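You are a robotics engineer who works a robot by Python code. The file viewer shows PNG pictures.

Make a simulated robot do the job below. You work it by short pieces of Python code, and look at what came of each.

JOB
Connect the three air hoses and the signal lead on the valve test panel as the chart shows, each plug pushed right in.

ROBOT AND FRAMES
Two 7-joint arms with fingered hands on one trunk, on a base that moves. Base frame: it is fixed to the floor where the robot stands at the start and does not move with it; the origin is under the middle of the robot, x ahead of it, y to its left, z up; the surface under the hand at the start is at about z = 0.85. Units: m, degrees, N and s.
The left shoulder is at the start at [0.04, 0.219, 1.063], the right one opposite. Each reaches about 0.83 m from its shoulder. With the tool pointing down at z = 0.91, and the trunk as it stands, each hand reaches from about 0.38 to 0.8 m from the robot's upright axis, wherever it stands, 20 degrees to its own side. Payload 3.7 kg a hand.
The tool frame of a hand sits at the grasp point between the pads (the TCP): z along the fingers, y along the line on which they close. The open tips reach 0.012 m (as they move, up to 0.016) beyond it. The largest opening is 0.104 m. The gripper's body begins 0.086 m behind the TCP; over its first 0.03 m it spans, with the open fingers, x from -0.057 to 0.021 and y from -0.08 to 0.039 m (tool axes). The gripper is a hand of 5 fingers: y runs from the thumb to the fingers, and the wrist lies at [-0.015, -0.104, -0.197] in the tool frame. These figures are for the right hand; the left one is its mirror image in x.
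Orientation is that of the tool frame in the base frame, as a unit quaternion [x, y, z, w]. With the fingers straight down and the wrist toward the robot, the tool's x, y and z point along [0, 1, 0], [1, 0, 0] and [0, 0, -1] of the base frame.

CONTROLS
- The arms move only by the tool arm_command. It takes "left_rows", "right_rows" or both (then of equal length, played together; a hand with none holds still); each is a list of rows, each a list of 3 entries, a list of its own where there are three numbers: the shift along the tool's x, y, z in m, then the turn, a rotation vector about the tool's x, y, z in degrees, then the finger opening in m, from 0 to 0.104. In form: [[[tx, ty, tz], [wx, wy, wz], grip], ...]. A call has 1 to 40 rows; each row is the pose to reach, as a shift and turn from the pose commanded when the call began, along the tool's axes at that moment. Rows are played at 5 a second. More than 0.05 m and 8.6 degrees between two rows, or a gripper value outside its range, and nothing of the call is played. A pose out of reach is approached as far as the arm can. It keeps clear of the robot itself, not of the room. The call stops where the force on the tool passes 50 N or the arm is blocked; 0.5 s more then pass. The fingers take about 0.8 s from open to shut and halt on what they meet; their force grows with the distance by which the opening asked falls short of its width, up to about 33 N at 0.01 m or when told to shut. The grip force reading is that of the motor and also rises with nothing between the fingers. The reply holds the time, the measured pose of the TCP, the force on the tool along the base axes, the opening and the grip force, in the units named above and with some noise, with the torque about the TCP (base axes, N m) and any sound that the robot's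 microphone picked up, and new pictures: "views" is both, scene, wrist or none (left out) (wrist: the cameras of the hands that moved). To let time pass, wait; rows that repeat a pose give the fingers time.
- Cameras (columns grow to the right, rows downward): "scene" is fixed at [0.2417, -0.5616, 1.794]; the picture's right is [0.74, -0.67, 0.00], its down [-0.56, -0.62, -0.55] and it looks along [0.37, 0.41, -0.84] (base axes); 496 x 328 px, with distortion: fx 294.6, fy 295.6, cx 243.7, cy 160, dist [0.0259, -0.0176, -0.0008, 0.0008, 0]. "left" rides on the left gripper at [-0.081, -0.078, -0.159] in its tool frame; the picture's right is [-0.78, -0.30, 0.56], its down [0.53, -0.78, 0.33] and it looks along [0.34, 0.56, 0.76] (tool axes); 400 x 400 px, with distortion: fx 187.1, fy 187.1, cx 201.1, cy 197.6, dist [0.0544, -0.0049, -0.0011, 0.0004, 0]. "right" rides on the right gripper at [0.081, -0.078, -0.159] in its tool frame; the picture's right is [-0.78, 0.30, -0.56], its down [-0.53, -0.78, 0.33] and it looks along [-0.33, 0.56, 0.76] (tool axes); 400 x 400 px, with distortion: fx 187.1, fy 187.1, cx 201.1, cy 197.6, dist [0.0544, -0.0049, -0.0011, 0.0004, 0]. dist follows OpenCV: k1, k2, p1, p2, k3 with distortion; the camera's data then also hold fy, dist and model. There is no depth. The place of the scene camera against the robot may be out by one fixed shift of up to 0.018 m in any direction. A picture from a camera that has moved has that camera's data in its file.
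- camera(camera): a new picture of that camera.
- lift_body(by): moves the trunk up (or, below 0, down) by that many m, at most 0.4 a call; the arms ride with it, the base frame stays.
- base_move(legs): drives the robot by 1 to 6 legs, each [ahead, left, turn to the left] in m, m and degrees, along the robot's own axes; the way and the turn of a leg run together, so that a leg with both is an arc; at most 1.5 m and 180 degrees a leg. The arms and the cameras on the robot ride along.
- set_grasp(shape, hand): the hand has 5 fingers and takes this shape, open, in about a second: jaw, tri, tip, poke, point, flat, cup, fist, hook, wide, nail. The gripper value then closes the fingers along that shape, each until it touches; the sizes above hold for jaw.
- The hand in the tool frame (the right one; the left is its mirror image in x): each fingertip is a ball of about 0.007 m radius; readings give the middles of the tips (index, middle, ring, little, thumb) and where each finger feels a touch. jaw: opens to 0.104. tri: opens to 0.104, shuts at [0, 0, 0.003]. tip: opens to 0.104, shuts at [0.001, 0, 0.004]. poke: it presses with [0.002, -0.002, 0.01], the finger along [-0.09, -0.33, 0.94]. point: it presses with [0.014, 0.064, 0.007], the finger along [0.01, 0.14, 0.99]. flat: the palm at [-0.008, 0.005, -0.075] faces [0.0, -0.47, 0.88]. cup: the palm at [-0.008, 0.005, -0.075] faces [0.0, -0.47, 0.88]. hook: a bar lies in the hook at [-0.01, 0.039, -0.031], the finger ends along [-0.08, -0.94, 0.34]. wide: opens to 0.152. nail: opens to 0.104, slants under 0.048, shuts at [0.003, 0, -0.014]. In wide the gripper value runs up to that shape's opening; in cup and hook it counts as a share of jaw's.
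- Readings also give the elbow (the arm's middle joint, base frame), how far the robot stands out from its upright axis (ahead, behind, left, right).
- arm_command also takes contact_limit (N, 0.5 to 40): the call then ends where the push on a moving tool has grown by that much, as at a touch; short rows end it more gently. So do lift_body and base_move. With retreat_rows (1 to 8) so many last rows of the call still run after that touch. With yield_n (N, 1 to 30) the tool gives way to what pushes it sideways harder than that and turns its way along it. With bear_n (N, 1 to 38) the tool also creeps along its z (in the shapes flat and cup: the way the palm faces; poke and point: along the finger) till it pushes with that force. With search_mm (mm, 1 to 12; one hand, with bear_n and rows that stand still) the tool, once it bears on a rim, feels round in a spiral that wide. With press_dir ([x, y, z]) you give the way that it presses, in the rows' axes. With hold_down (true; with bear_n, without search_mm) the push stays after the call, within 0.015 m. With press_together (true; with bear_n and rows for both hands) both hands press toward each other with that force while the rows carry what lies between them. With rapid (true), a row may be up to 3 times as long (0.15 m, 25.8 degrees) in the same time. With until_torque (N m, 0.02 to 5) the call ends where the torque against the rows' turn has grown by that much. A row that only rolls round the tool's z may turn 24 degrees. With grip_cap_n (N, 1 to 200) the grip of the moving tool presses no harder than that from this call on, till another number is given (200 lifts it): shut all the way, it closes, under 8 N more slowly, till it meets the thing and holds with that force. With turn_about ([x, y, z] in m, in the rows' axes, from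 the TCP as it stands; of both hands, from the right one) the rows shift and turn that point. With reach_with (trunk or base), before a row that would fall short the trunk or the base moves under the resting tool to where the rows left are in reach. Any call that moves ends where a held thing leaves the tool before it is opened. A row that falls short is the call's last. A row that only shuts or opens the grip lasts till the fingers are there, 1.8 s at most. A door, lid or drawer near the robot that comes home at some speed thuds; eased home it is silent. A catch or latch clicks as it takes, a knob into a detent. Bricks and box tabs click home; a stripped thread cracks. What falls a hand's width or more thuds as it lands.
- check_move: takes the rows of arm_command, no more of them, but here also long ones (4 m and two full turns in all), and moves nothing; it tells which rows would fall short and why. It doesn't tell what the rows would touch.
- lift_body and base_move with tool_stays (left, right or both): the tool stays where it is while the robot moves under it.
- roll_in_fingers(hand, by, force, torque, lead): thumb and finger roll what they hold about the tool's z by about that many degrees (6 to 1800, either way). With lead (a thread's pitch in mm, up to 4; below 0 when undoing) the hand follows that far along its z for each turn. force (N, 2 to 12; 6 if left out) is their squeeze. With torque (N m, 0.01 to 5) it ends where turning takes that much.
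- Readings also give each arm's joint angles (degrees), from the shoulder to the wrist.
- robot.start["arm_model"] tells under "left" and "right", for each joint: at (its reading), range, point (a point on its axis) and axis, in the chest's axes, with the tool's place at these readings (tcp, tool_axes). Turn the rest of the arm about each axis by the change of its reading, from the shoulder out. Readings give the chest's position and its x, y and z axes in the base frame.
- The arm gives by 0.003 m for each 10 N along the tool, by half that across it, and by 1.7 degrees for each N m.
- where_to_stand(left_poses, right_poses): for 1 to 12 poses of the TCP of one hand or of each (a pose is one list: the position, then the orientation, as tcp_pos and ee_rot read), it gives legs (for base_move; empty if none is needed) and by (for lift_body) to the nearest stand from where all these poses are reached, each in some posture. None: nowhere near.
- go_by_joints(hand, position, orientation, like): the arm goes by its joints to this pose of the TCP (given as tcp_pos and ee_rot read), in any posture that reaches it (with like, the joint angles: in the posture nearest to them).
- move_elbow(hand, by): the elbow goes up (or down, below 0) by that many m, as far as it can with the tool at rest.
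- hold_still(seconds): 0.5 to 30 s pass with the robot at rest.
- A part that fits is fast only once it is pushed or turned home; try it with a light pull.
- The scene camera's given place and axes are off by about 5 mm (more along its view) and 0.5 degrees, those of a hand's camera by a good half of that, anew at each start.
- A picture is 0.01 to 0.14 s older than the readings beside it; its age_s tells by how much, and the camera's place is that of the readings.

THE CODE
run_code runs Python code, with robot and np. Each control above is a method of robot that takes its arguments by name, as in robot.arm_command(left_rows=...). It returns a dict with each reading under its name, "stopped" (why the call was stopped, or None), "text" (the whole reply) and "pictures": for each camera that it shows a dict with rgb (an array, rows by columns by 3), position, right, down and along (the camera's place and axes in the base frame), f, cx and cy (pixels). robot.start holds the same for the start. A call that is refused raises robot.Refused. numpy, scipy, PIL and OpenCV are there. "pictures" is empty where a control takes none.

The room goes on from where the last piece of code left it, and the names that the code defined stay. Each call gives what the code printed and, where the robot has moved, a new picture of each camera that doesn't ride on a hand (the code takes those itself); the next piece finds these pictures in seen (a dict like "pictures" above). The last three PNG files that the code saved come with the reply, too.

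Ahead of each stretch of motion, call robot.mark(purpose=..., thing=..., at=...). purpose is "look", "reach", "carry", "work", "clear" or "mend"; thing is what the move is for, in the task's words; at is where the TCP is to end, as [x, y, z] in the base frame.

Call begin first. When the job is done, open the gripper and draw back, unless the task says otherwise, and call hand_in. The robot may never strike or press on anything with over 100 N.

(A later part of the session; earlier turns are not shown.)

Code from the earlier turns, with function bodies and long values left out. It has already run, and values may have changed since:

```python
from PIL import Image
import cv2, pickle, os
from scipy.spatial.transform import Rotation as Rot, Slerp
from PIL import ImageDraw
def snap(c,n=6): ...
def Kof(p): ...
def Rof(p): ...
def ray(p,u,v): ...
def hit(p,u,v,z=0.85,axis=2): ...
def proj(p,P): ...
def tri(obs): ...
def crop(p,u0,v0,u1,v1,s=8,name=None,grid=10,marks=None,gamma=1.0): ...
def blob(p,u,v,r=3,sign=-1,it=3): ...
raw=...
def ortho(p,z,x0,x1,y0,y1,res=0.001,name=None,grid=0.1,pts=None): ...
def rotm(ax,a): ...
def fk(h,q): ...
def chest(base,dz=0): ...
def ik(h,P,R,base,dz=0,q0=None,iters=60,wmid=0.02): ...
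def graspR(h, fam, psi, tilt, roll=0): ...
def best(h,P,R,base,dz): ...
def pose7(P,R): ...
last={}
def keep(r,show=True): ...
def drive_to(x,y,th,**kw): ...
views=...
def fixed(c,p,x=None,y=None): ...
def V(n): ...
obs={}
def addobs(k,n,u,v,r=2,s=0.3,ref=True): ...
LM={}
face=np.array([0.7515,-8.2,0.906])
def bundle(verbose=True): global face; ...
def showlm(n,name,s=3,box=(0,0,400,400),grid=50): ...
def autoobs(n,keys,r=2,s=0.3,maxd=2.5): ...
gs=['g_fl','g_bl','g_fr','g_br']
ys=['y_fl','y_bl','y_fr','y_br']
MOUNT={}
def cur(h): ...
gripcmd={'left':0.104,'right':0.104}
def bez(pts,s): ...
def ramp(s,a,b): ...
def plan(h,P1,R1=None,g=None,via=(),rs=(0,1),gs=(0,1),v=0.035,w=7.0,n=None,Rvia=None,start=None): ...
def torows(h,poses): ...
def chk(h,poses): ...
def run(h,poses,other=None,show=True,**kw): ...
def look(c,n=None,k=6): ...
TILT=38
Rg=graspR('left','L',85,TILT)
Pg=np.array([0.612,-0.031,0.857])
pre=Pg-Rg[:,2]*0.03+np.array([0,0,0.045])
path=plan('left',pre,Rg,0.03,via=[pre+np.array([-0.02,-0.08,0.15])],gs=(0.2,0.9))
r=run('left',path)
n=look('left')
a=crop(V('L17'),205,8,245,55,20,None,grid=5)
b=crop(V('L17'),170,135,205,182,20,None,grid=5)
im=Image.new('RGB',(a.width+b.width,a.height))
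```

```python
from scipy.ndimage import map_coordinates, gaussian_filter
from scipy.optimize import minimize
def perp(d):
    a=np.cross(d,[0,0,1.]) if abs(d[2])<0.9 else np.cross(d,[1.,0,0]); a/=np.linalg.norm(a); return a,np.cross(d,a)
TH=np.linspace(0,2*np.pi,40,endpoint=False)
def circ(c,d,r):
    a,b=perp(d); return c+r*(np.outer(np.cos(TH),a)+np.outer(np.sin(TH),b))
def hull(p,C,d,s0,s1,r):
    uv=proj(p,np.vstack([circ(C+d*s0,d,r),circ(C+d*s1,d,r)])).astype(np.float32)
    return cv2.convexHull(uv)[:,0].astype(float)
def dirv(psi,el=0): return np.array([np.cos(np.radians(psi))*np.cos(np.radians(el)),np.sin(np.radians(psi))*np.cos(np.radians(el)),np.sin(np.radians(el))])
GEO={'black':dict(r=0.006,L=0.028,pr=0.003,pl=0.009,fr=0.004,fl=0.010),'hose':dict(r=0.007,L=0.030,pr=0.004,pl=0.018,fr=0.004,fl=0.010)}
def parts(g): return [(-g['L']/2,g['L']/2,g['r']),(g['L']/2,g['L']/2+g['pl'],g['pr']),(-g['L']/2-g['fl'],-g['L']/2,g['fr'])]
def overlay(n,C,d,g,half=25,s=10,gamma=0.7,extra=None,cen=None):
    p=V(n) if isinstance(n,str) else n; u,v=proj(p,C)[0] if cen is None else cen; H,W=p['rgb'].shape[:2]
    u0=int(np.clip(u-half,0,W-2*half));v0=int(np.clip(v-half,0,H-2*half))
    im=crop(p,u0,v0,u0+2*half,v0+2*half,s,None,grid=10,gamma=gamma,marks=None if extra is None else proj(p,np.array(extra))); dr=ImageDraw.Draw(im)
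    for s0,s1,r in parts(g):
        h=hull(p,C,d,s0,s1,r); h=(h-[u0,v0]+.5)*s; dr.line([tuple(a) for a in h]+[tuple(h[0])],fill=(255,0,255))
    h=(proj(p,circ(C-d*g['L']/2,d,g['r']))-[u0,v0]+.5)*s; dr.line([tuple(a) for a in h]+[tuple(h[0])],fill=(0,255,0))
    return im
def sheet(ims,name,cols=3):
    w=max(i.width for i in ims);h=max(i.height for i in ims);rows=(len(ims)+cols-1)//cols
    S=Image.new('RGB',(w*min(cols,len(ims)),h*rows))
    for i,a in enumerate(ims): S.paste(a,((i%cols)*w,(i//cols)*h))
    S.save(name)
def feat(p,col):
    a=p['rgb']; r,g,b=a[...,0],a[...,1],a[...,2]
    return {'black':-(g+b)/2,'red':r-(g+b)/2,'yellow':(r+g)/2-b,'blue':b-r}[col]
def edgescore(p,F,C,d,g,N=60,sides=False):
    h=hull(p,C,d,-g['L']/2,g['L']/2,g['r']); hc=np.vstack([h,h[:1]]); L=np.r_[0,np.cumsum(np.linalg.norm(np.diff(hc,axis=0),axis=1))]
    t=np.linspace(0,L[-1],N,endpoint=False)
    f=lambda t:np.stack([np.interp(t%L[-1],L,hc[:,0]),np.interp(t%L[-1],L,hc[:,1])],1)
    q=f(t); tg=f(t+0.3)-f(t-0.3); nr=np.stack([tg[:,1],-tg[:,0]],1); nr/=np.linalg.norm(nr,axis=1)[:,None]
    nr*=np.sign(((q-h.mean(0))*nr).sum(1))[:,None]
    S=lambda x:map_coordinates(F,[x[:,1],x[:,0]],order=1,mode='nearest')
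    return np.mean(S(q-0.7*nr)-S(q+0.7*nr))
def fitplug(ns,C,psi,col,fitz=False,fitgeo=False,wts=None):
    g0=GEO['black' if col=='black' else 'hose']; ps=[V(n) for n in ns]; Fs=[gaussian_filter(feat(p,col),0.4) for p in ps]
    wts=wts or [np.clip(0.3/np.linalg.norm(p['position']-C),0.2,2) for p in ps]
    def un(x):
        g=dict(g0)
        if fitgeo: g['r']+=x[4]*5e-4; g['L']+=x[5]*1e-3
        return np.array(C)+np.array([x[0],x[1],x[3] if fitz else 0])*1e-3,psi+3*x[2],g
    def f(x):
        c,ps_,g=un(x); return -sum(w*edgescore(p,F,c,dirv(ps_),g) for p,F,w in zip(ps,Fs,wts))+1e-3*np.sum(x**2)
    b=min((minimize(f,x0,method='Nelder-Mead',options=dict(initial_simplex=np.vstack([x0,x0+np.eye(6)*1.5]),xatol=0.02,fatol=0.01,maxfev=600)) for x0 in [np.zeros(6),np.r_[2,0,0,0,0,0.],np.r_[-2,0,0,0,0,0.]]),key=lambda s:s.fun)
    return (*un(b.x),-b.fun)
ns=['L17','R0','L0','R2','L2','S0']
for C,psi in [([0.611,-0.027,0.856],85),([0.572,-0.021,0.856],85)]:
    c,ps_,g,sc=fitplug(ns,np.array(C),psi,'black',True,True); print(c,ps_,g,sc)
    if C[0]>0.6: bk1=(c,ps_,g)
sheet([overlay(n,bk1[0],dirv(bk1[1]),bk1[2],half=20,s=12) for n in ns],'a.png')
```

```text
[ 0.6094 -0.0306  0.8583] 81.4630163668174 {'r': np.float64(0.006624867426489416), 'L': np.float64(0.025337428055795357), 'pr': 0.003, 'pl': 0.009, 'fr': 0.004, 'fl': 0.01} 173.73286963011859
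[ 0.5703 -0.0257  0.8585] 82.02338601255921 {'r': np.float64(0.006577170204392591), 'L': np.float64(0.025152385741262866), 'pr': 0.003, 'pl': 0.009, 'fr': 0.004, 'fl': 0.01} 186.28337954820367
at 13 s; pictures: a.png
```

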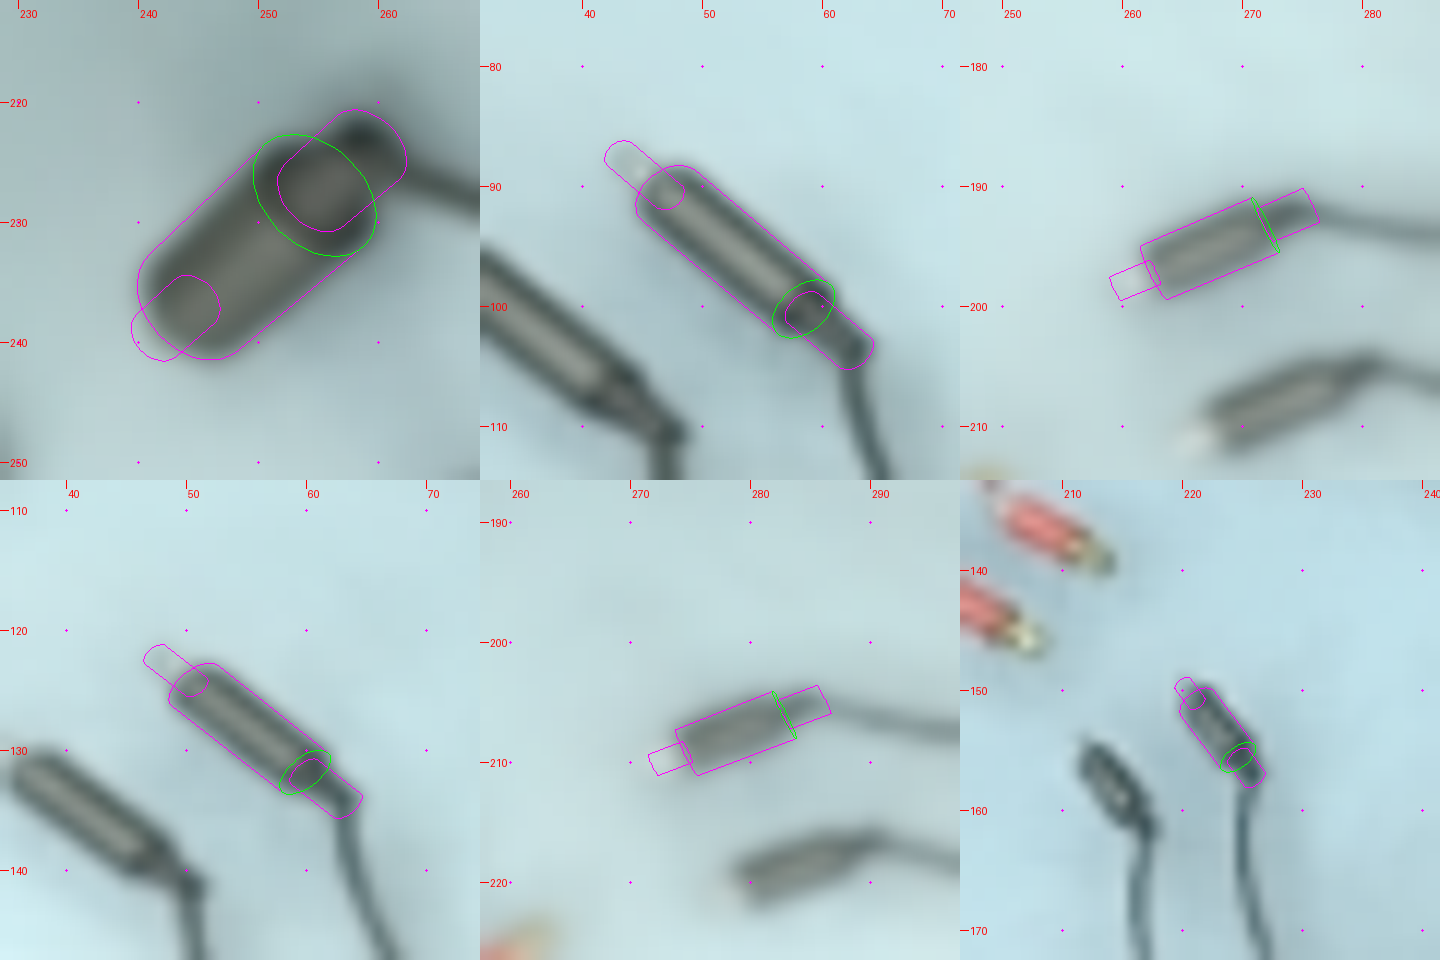

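```python
GEO['black'].update(r=0.0065,L=0.0255,pr=0.0025,pl=0.009)
C1,psi1=bk1[0],81.7
Rg=graspR('left','L',psi1,TILT); d1=dirv(psi1)
Pg=C1-0.002*d1-0.0035*Rg[:,2]
path=plan('left',Pg+[0,0,0.006],Rg,0.026,via=[Pg+[0,0,0.04]],v=0.02)
run('left',path)
P,R=cur('left')
path=[(Pg+[0,0,0.006-0.0012*i],Rg,0.026) for i in range(1,11)]
r=run('left',path,contact_limit=2.5); print(r['left_fingertips'])
n=look('left'); print(n)
P,R=cur('left'); tips=[P+R@np.array(last['left_fingertips'][i]) for i in (0,4)]; print(tips)
overlay(n,C1,d1,GEO['black'],half=45,s=11,extra=tips).save('a.png')
```

```text
t 14.2 stopped: None
  left [0.6114, -0.0352, 0.8711] F [-0.6, 0.5, 0.6] T [0.01, -0.01, -0.01] w 0.0255 gf 0.0 q [90.0, 36.7, -118.6, 108.7, 35.0, -89.8, 73.1]
  right [0.4026, -0.6138, 1.2566] F [0.5, -0.2, 0.3] T [0.0, -0.02, 0.02] w 0.1038 gf 0.0 q [102.2, 67.7, -42.8, 110.6, 89.6, -115.6, 39.0]
  >> left joints allow a turn about the tool's z of: [210.0, -110.0]
  err [ 2.6 -0.5  4.1] [0.1 0.3 0.5] elbow [0.4383, 0.1268, 1.1706]
t 15.8 stopped: stopped in row 6 (left hand): the force on the tool changed by as much as was asked; the commanded pose now lies on the row's line, as far along as the tool got
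  left [0.6102, -0.0346, 0.8603] F [-0.5, 0.6, 0.8] T [0.02, 0.02, -0.02] w 0.0274 gf 0.0 q [88.8, 36.8, -119.1, 109.1, 32.9, -89.7, 74.1]
  right [0.4027, -0.6139, 1.2565] F [0.0, 0.3, 0.2] T [0.01, -0.02, 0.04] w 0.1038 gf 0.0 q [102.2, 67.6, -42.8, 110.5, 89.6, -115.6, 39.0]
  >> left_touch: [-, -, -, -, [-0.0027, -0.0243, 0.0122]]
  >> left joints allow a turn about the tool's z of: [220.0, -110.0]
  >> stopped in row 6 (left hand): the force on the tool changed by as much as was asked; the commanded pose now lies on the row's line, as far along as the tool got
  err [1.4 0.1 5.3] [ 0.1 -0.5 -0. ] elbow [0.4386, 0.1276, 1.1687]
[[0.0002, 0.0199, 0.004], [0.0081, -0.0041, -0.0471], [0.0248, -0.0066, -0.0559], [0.0359, -0.0078, -0.0618], [0.0001, -0.0211, 0.0026]]
L18
[array([ 0.6303, -0.0349,  0.8574]), array([ 0.5896, -0.0299,  0.8581])]
at 16 s; pictures: scene, a.png
```

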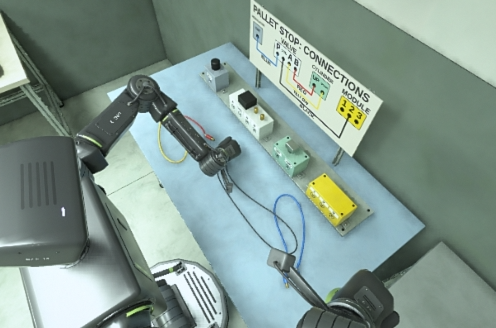

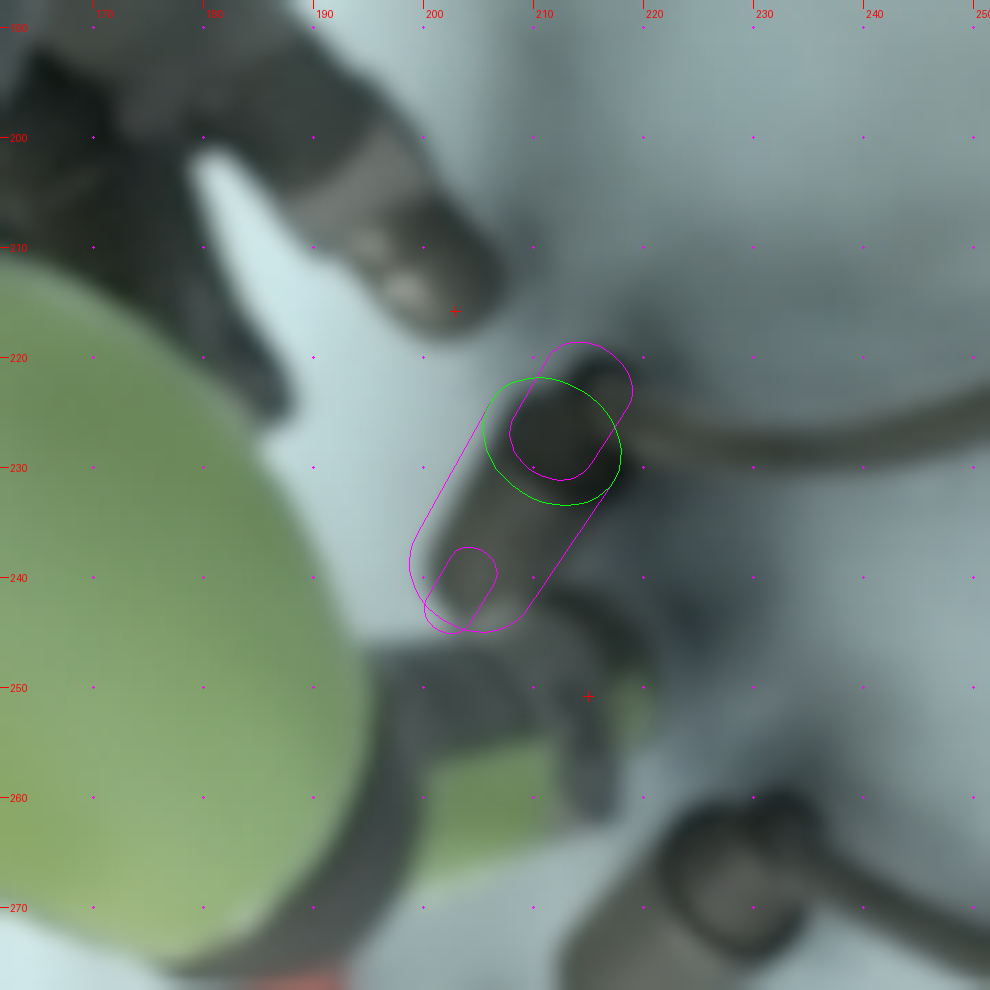

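```python
P,R=cur('left')
r=run('left',[(P,R,0.0)]*2,bear_n=2,press_dir=[float(a) for a in R.T@[0,0,-1]],grip_cap_n=7); print(r['left_fingertips'])
n=look('left'); print(n)
P,R=cur('left'); tips=[P+R@np.array(last['left_fingertips'][i]) for i in (0,4)]; print(tips)
C1[2]=0.856
overlay(n,C1,d1,GEO['black'],half=45,s=11,extra=tips).save('a.png')
```

```text
t 17.6 stopped: None
  left [0.6085, -0.0334, 0.8629] F [-1.0, 0.7, 3.0] T [0.02, -0.03, 0.02] w 0.0106 gf 4.6 q [88.7, 36.8, -119.2, 109.2, 32.8, -89.9, 74.2]
  right [0.4023, -0.6139, 1.2567] F [0.2, -0.3, -0.2] T [0.05, -0.02, 0.0] w 0.1038 gf 0.1 q [102.2, 67.7, -42.9, 110.5, 89.5, -115.6, 39.0]
  >> left_mean force: [0.2, 0.39, 2.42]
  >> left_touch: [[-0.0025, 0.0083, 0.008], -, -, -, [-0.0014, -0.0093, 0.0043]]
  >> right_mean force: [-0.03, -0.08, 0.29]
  >> left joints allow a turn about the tool's z of: [220.0, -110.0]
  err [-1.7  1.2  2.6] [ 0.1 -0.1  0.2] elbow [0.4386, 0.1276, 1.1687]
[[-0.0009, 0.0102, 0.0039], [0.0094, -0.0034, -0.0532], [0.0255, -0.0072, -0.0619], [0.036, -0.008, -0.066], [-0.0004, -0.0148, 0.0034]]
L19
[array([ 0.6189, -0.0332,  0.8594]), array([ 0.5941, -0.0295,  0.8599])]
at 18 s; pictures: scene, a.png
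```

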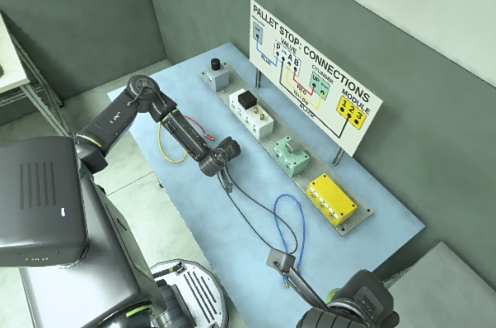

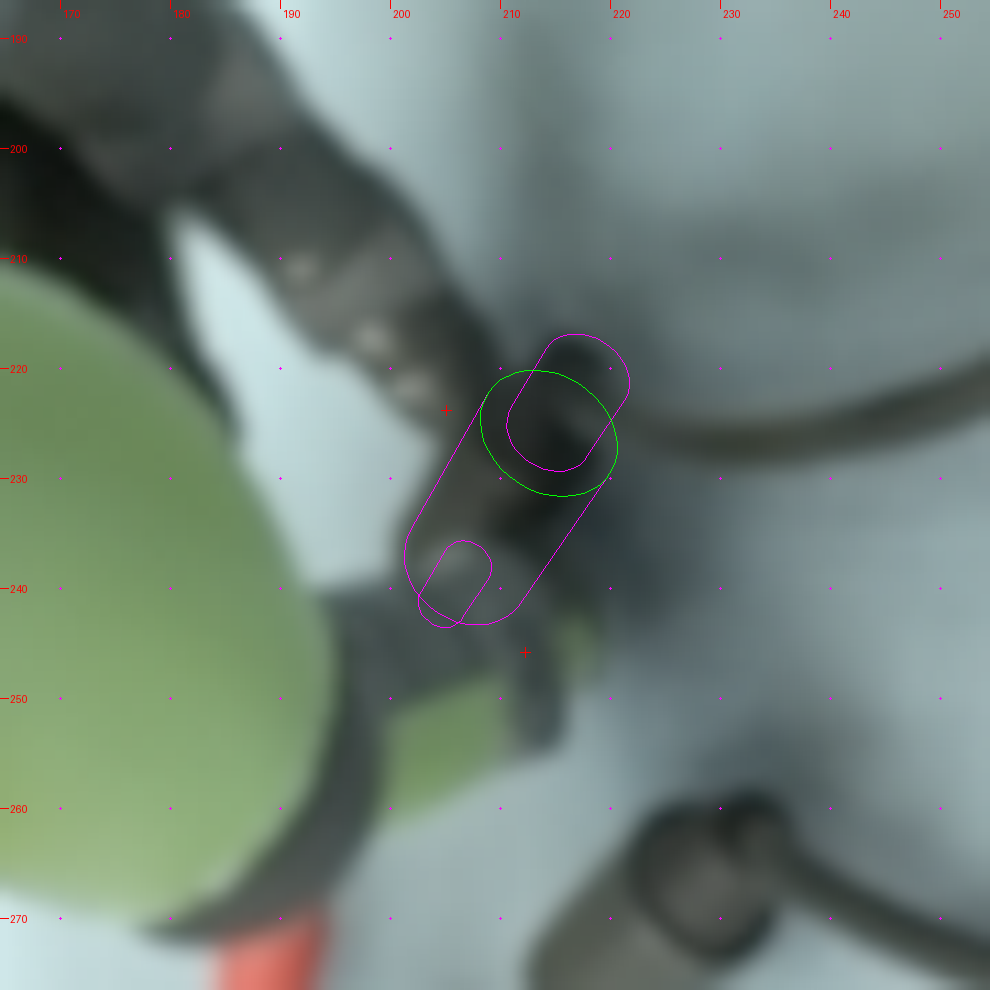

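```python
robot.mark(purpose="carry",thing="signal lead plug to module 2",at=[0.688,-0.429,0.903])
P,R=cur('left')
r=run('left',[(P+[0,0,z],R,0.0) for z in [0,0.003,0.010,0.02,0.035,0.05]],grip_cap_n=20); print(r['left_fingertips'])
n=look('left'); print(n)
P,R=cur('left'); tips=[P+R@np.array(last['left_fingertips'][i]) for i in (0,4)]; print(tips)
Cc=np.mean(tips,0)+[0,0,-0.002]+0.001*d1
overlay(n,Cc,d1,GEO['black'],half=45,s=11,extra=tips,gamma=0.55).save('a.png')
```

```text
t 19.6 stopped: None
  left [0.6097, -0.0342, 0.9106] F [-0.3, 0.6, -0.7] T [0.01, -0.02, 0.04] w 0.0086 gf 9.3 q [93.7, 39.3, -115.6, 113.2, 37.3, -92.9, 69.8]
  right [0.4026, -0.6139, 1.2566] F [0.3, 0.6, -0.1] T [0.01, -0.01, 0.02] w 0.1038 gf 0.0 q [102.2, 67.7, -42.8, 110.5, 89.6, -115.6, 39.0]
  >> left_touch: [[-0.0006, 0.0049, 0.0047], -, -, -, [-0.0008, -0.0076, 0.0029]]
  >> left joints allow a turn about the tool's z of: [220.0, -110.0]
  err [ 1.2 -0.8 -2.3] [-0.1  0.1 -0.1] elbow [0.4309, 0.1388, 1.1879]
[[-0.0009, 0.0102, 0.0039], [0.0081, -0.0013, -0.0585], [0.0249, -0.0036, -0.0654], [0.0365, -0.0044, -0.0703], [0.0, -0.0136, 0.0019]]
L20
[array([ 0.6201, -0.034 ,  0.907 ]), array([ 0.5964, -0.0311,  0.909 ])]
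at 20 s; pictures: scene, a.png
```

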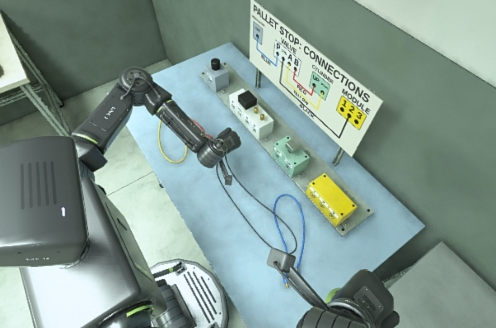

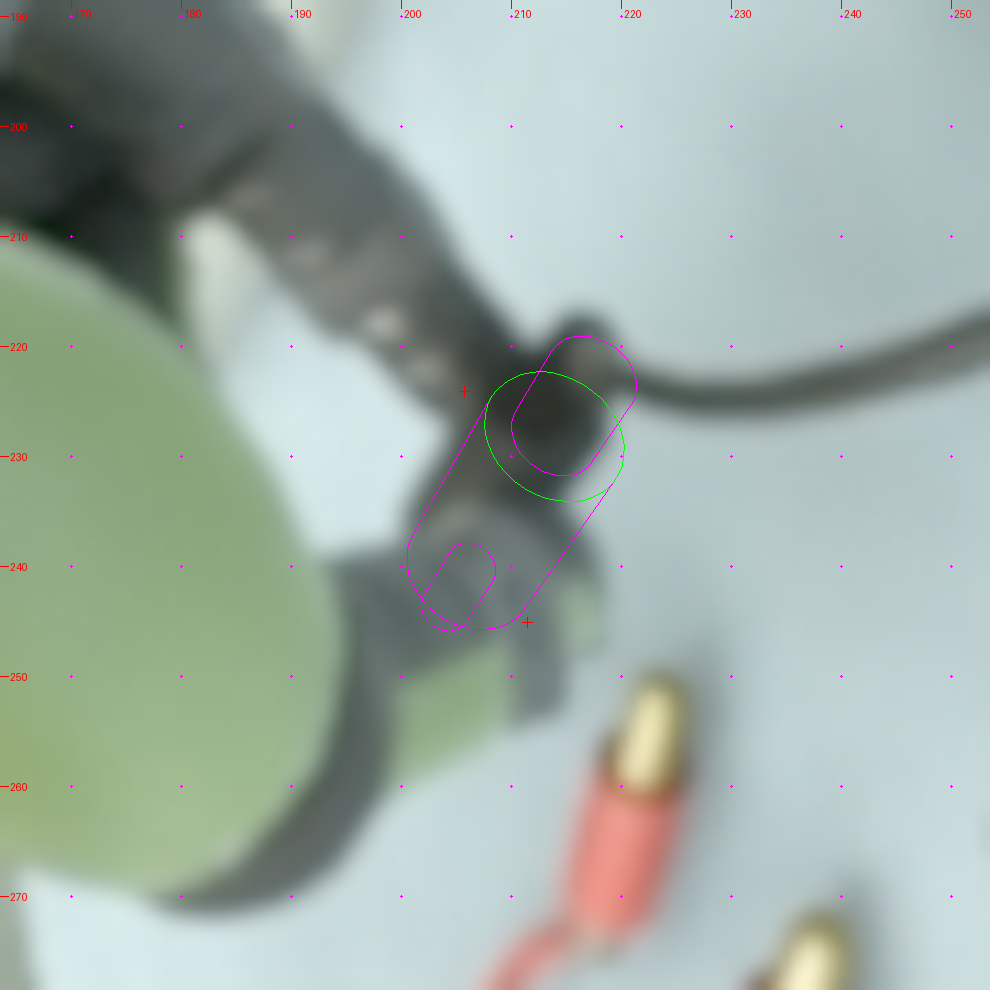

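```python
PSI=face[1]; dI=dirv(PSI); lI=np.array([-dI[1],dI[0],0]); UPv=np.array([0,0,1.])
def touchmid(h):
    t=last[h+'_touch']; return np.array(t[0],float),np.array(t[4],float)
print(last['left_touch'])
Ri=graspR('left','L',PSI,TILT)
gp=np.array([-0.0007,-0.0013,0.0038])
Pv=LM['M2']-dI*0.06+UPv*0.04-Ri@gp
P,R=cur('left')
path=plan('left',Pv,Ri,0.0,via=[P+[-0.01,-0.03,0.12],Pv+[-0.06,0.03,0.12]],rs=(0.05,0.9),v=0.03,w=6)
chk('left',path)
r=run('left',path); print(r['left_fingertips'])
n=look('left'); print(n); showlm(n,'a.png')
n=look('right'); print(n); showlm(n,'b.png',s=6,box=(0,60,200,260))
```

```text
[[-0.0006, 0.0049, 0.0047], None, None, None, [-0.0008, -0.0076, 0.0029]]
20 rows: every row is in reach
left fingertips at the last pose, as now bent (base frame): [[0.639, -0.432, 0.941], [0.609, -0.416, 0.997], [0.619, -0.415, 1.012], [0.626, -0.415, 1.023], [0.642, -0.41, 0.944]]
t 24.7 stopped: stopped in row 20 (left hand): the held thing left the tool; the commanded pose is now the measured one
  left [0.637, -0.4227, 0.9433] F [-0.2, -0.1, 1.0] T [0.0, 0.02, 0.0] w 0.0003 gf 6.0 q [95.4, 7.3, -111.8, 80.6, 60.8, -25.8, -3.8]
  right [0.4016, -0.6132, 1.2576] F [-0.1, -0.7, -0.4] T [-0.01, 0.0, -0.02] w 0.1038 gf 0.1 q [102.0, 67.9, -42.8, 111.1, 89.7, -115.4, 39.3]
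  >> left joints allow a turn about the tool's z of: [0.0, -120.0]
  >> stopped in row 20 (left hand): the held thing left the tool; the commanded pose is now the measured one
  err [-4.2  1.3 -0.5] [-0.1 -0.  -0.2] elbow [0.4702, -0.0311, 1.2058]
[[-0.0012, 0.0049, 0.0039], [0.0081, -0.004, -0.0469], [0.0252, -0.0066, -0.0562], [0.0357, -0.0081, -0.0624], [0.0001, -0.0081, 0.0034]]
L21
R22
at 25 s; pictures: scene, a.png, b.png
```

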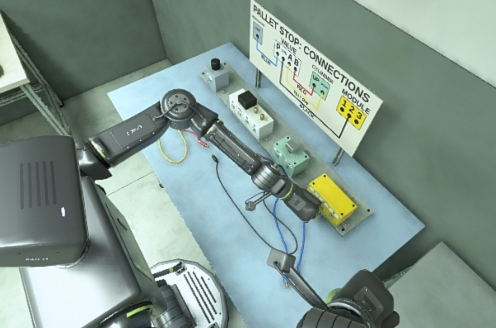

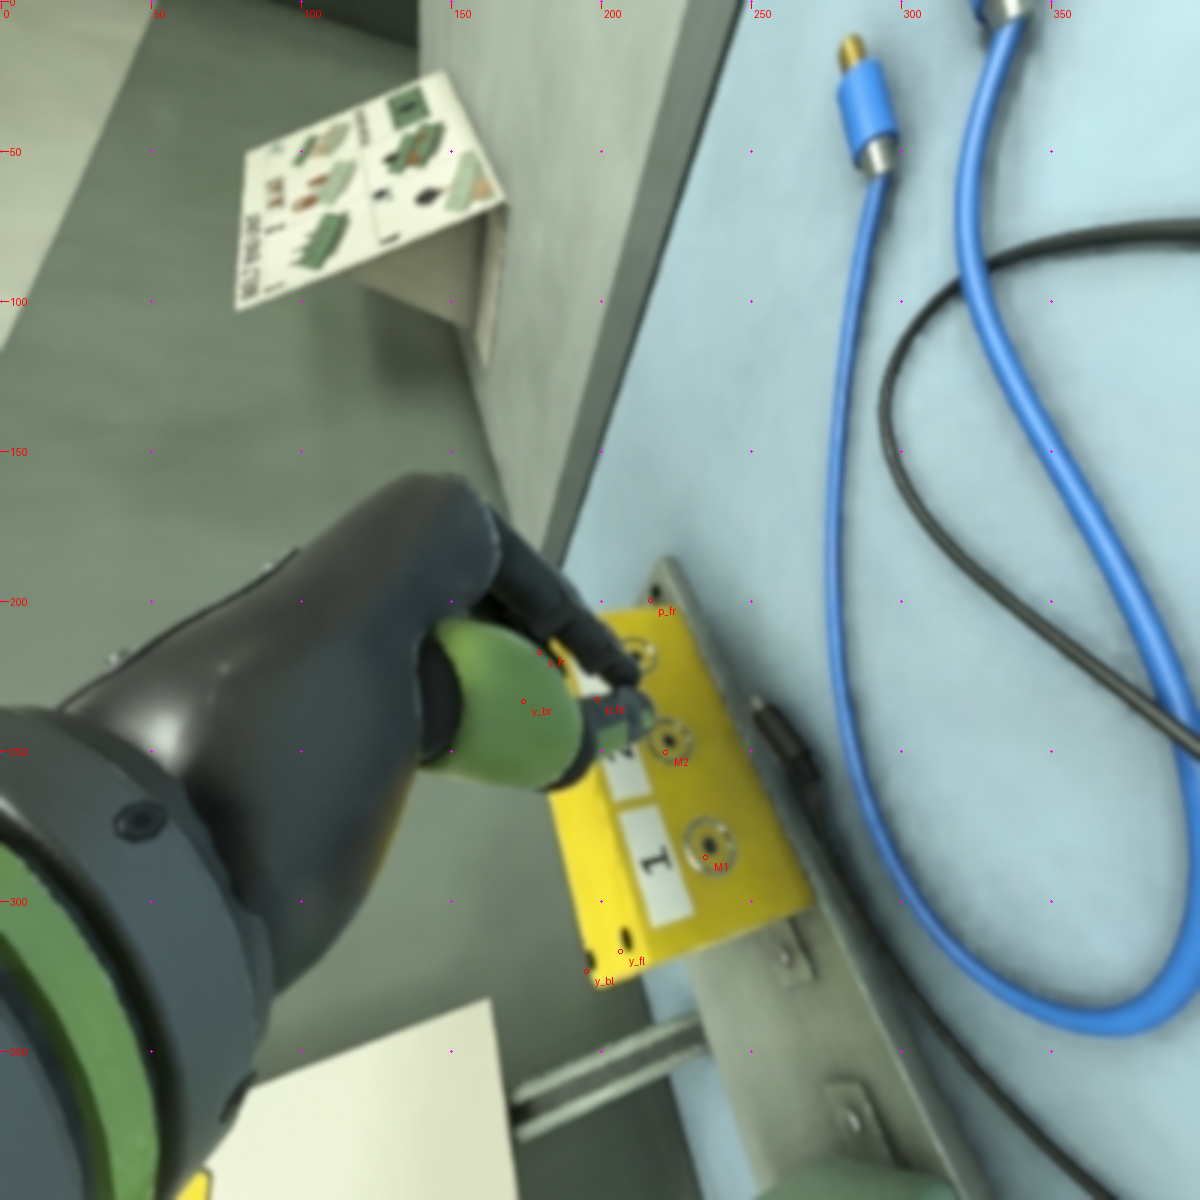

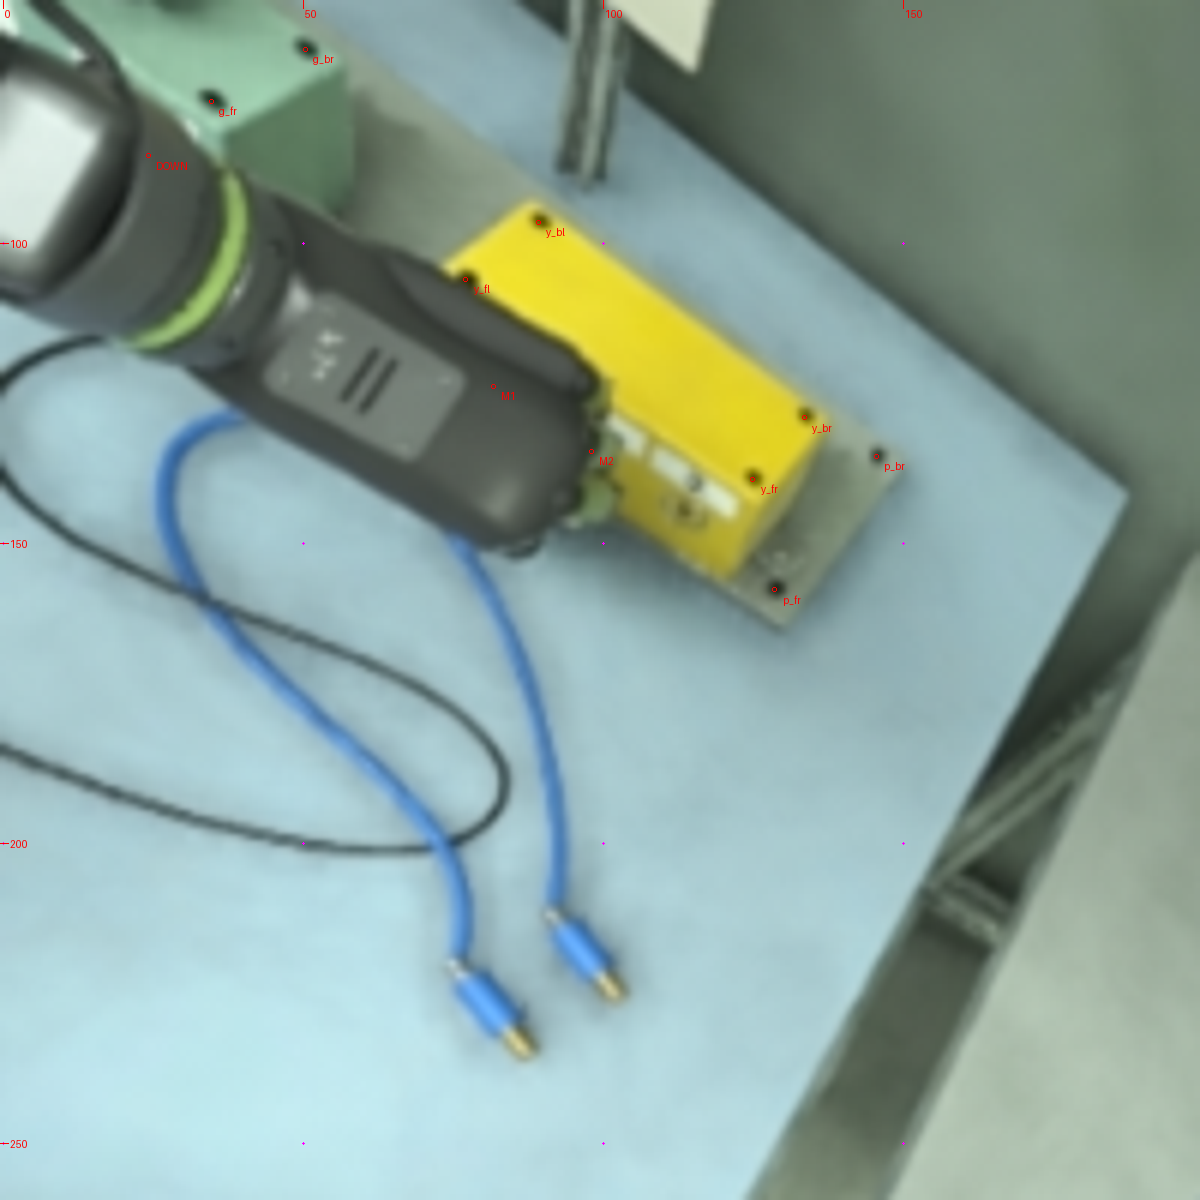

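```python
addobs('M2','L21',222.7,246.5,r=3);addobs('M1','L21',236.3,281.3,r=3);addobs('y_fl','L21',208.3,313,r=4,s=0.5);addobs('p_fr','L21',218.3,197,r=3,s=0.5)
addobs('M3','R22',113.7,144.5);addobs('M3','R3',114,144.7)
autoobs('R22',ys+['g_fr','g_br','p_fr','p_br'])
bundle()
PSI=face[1]; dI=dirv(PSI); lI=np.array([-dI[1],dI[0],0])
C=hit(V('L21'),260,245,0.856); print(C)
c,ps_,g,sc=fitplug(['L21'],C,-100,'black'); print(c,ps_,sc,'before face',(LM['M2']-c)@dI,'along',(c-LM['M2'])@lI)
overlay('L21',c,dirv(ps_),g,half=60,s=8).save('a.png')
ortho(V('L21'),0.853,0.50,0.78,-0.58,-0.22,0.0003,'b.png',grid=0.02)
S4=look('scene'); crop(V(S4),190,130,380,300,7,'c.png',grid=20)
```

```text
cost 43.07555681322259 n 166 face [ 0.7491 -7.7115  0.8997] [0.0013 0.147  0.0015]
scene [-9.2  4.2 -5.5] [ 0.04 -0.07  0.15] sd [5.4 4.8 2.5]
left [-0.7  3.6  2.2] [0.44 0.06 0.07] sd [1.5 1.4 0.8]
right [-1.4  3.  -3.7] [0.07 0.19 0.14] sd [1.7 1.6 1.6]
P [0.7701 0.1002 0.8997] [1.6 1.2 1.6]
COIL [0.7635 0.0508 0.8997] [1.6 1.3 1.6]
A [0.7569 0.0014 0.8997] [1.4 1.1 1.5]
B [ 0.7501 -0.048   0.8998] [1.3 1.1 1.5]
UP [ 0.7305 -0.1916  0.8997] [1.2 1.  1.5]
DOWN [ 0.7225 -0.2512  0.8996] [1.1 1.1 1.5]
M1 [ 0.7045 -0.3848  0.8997] [1.1 1.1 1.5]
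M2 [ 0.6985 -0.4291  0.8997] [1.1 1.2 1.5]
M3 [ 0.6925 -0.4733  0.8997] [1.1 1.2 1.6]
[ 0.6831 -0.4135  0.856 ]
[ 0.6827 -0.4138  0.856 ] -82.75024771450404 21.268983466268672 before face 0.017758279585014018 along 0.013087154756085666
at 25 s; pictures: a.png, b.png, c.png
```

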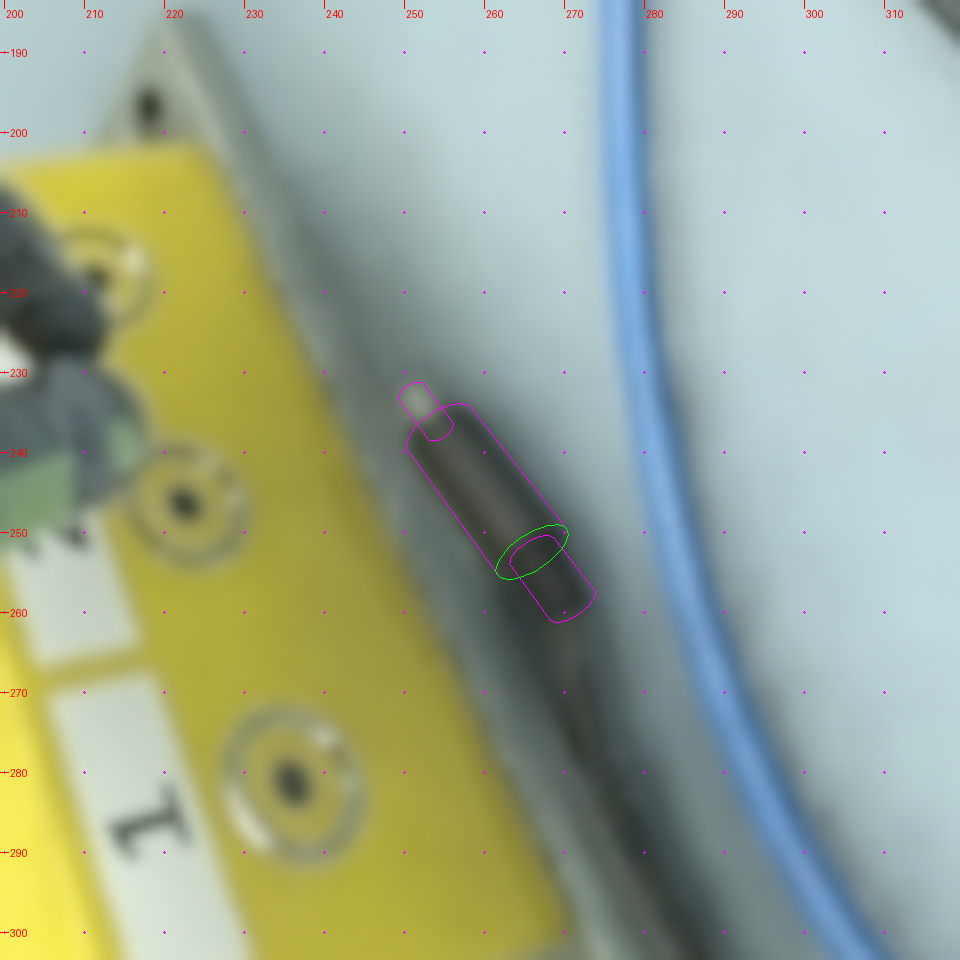

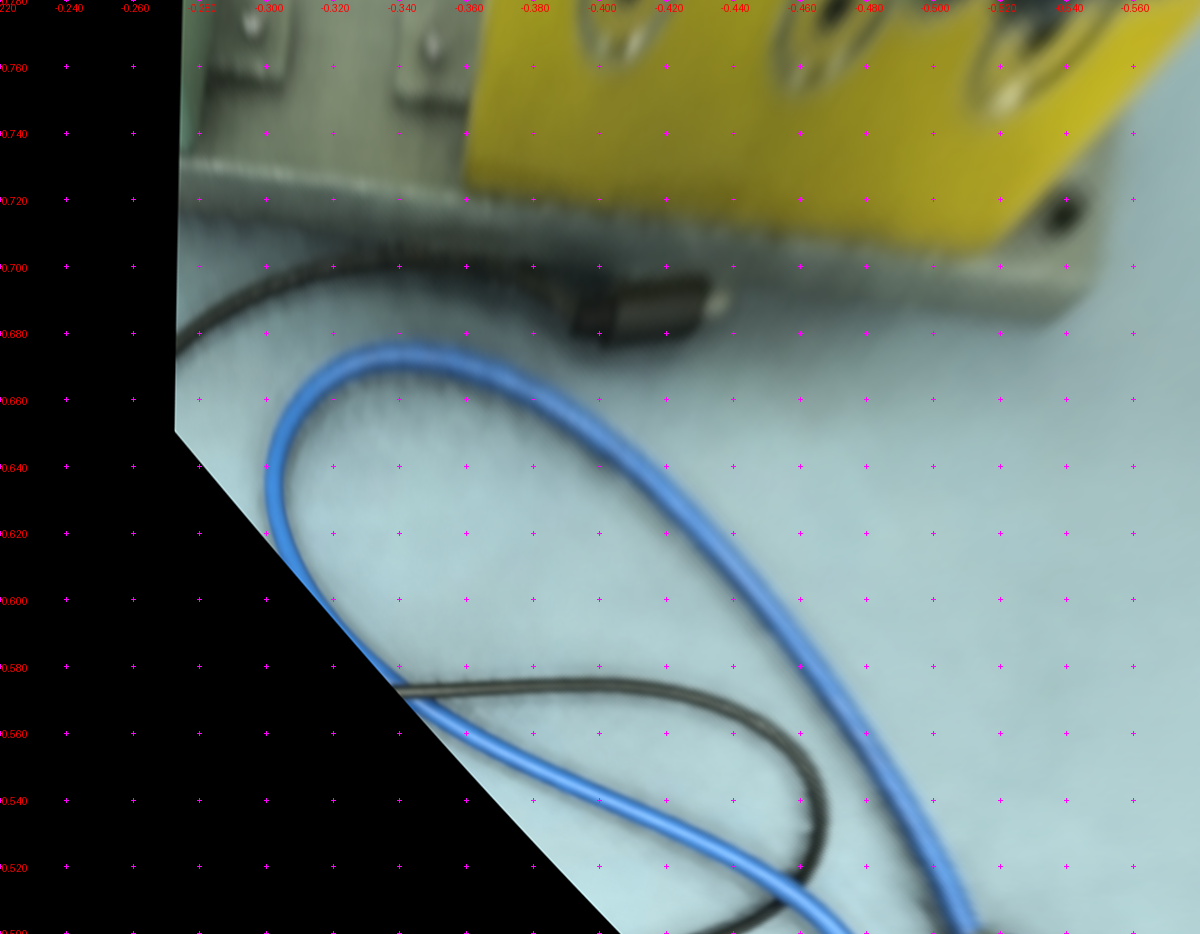

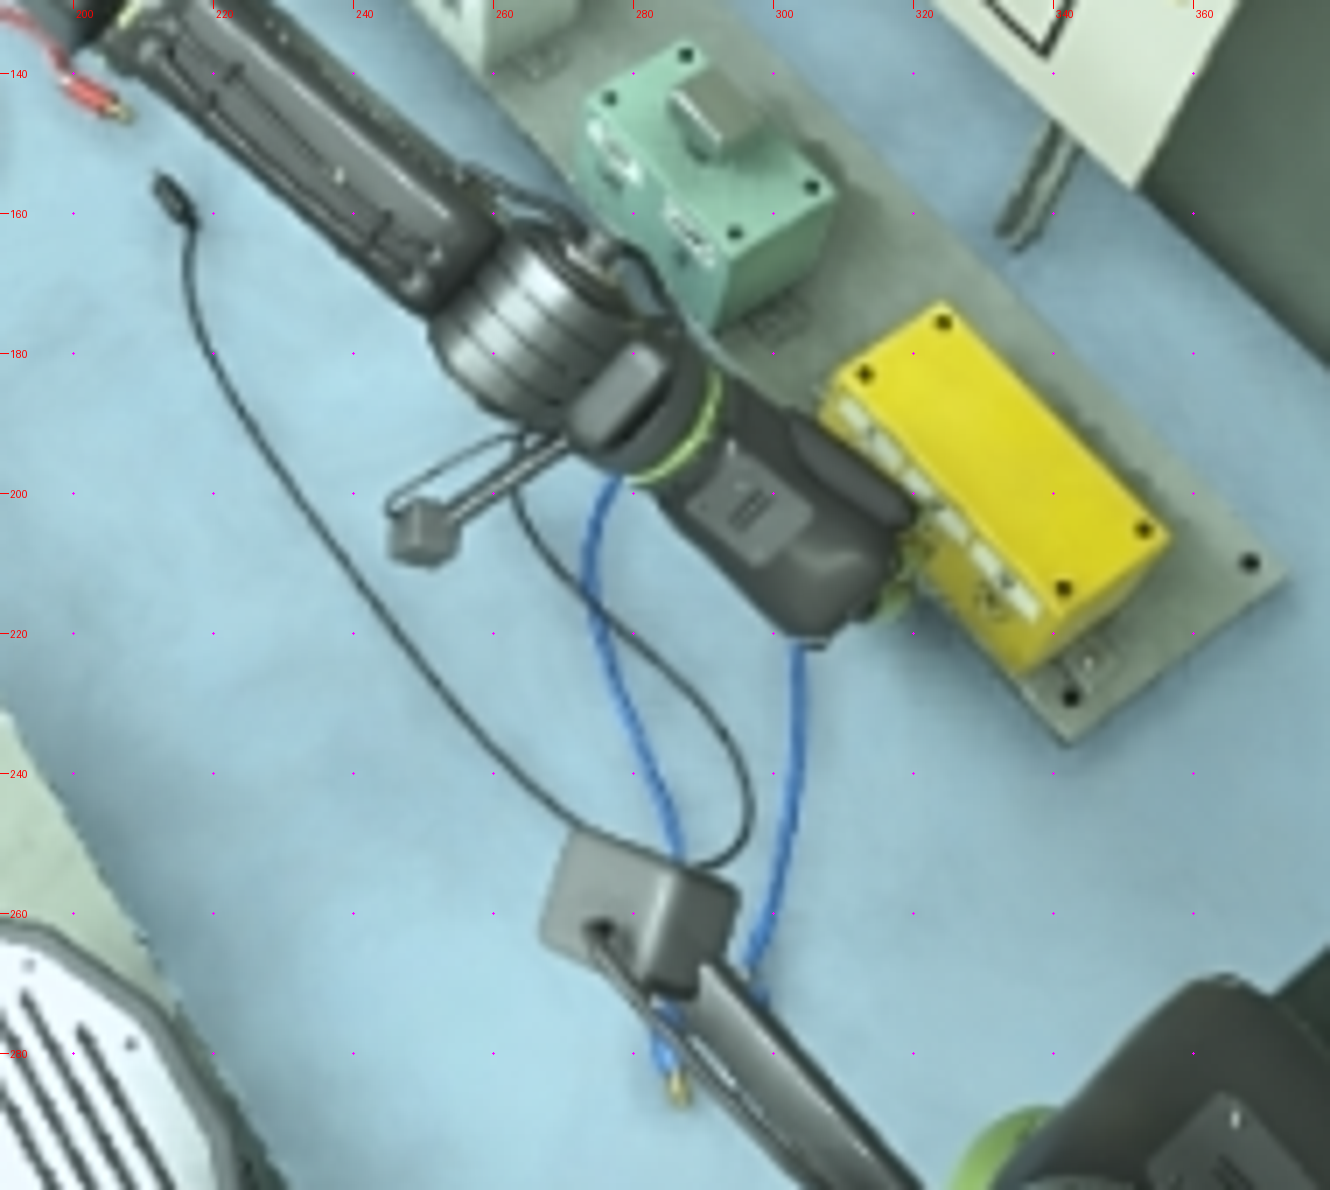

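```python
robot.mark(purpose="mend",thing="signal lead (draw the dropped plug off the panel)",at=[0.648,-0.278,0.861])
Rs=graspR('left','L',-5,25)
P,R=cur('left')
path=plan('left',np.array([0.645,-0.282,0.905]),Rs,0.0,via=[np.array([0.63,-0.32,0.95])],v=0.03)
chk('left',path)
r=run('left',path)
n=look('left'); print(n); showlm(n,'a.png')
ortho(V(n),0.852,0.48,0.78,-0.50,-0.10,0.0003,'b.png',grid=0.02)
S5=look('scene'); ortho(V(S5),0.852,0.40,0.80,-0.60,0.10,0.0005,'c.png',grid=0.05)
```

```text
7 rows: every row is in reach
left fingertips at the last pose, as now bent (base frame): [[0.646, -0.286, 0.901], [0.634, -0.275, 0.951], [0.645, -0.273, 0.966], [0.653, -0.273, 0.977], [0.648, -0.273, 0.902]]
t 25.4 stopped: stopped in row 1 (left hand): the held thing left the tool; the commanded pose is now the measured one
  left [0.6371, -0.4225, 0.943] F [-0.8, 0.1, 0.6] T [0.0, 0.03, 0.02] w 0.0003 gf 18.7 q [95.3, 7.4, -111.7, 80.6, 60.8, -25.8, -4.0]
  right [0.4016, -0.6134, 1.2576] F [0.6, 0.3, 0.3] T [-0.01, 0.0, 0.03] w 0.1038 gf 0.0 q [102.0, 67.9, -42.8, 111.1, 89.7, -115.4, 39.3]
  >> left joints allow a turn about the tool's z of: [0.0, -120.0]
  >> stopped in row 1 (left hand): the held thing left the tool; the commanded pose is now the measured one
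  err [  -7.9 -140.5   38. ] [ -1.5 -12.9  -2.9] elbow [0.4687, -0.0317, 1.2056]
L24
at 25 s; pictures: scene, a.png, b.png, c.png
```

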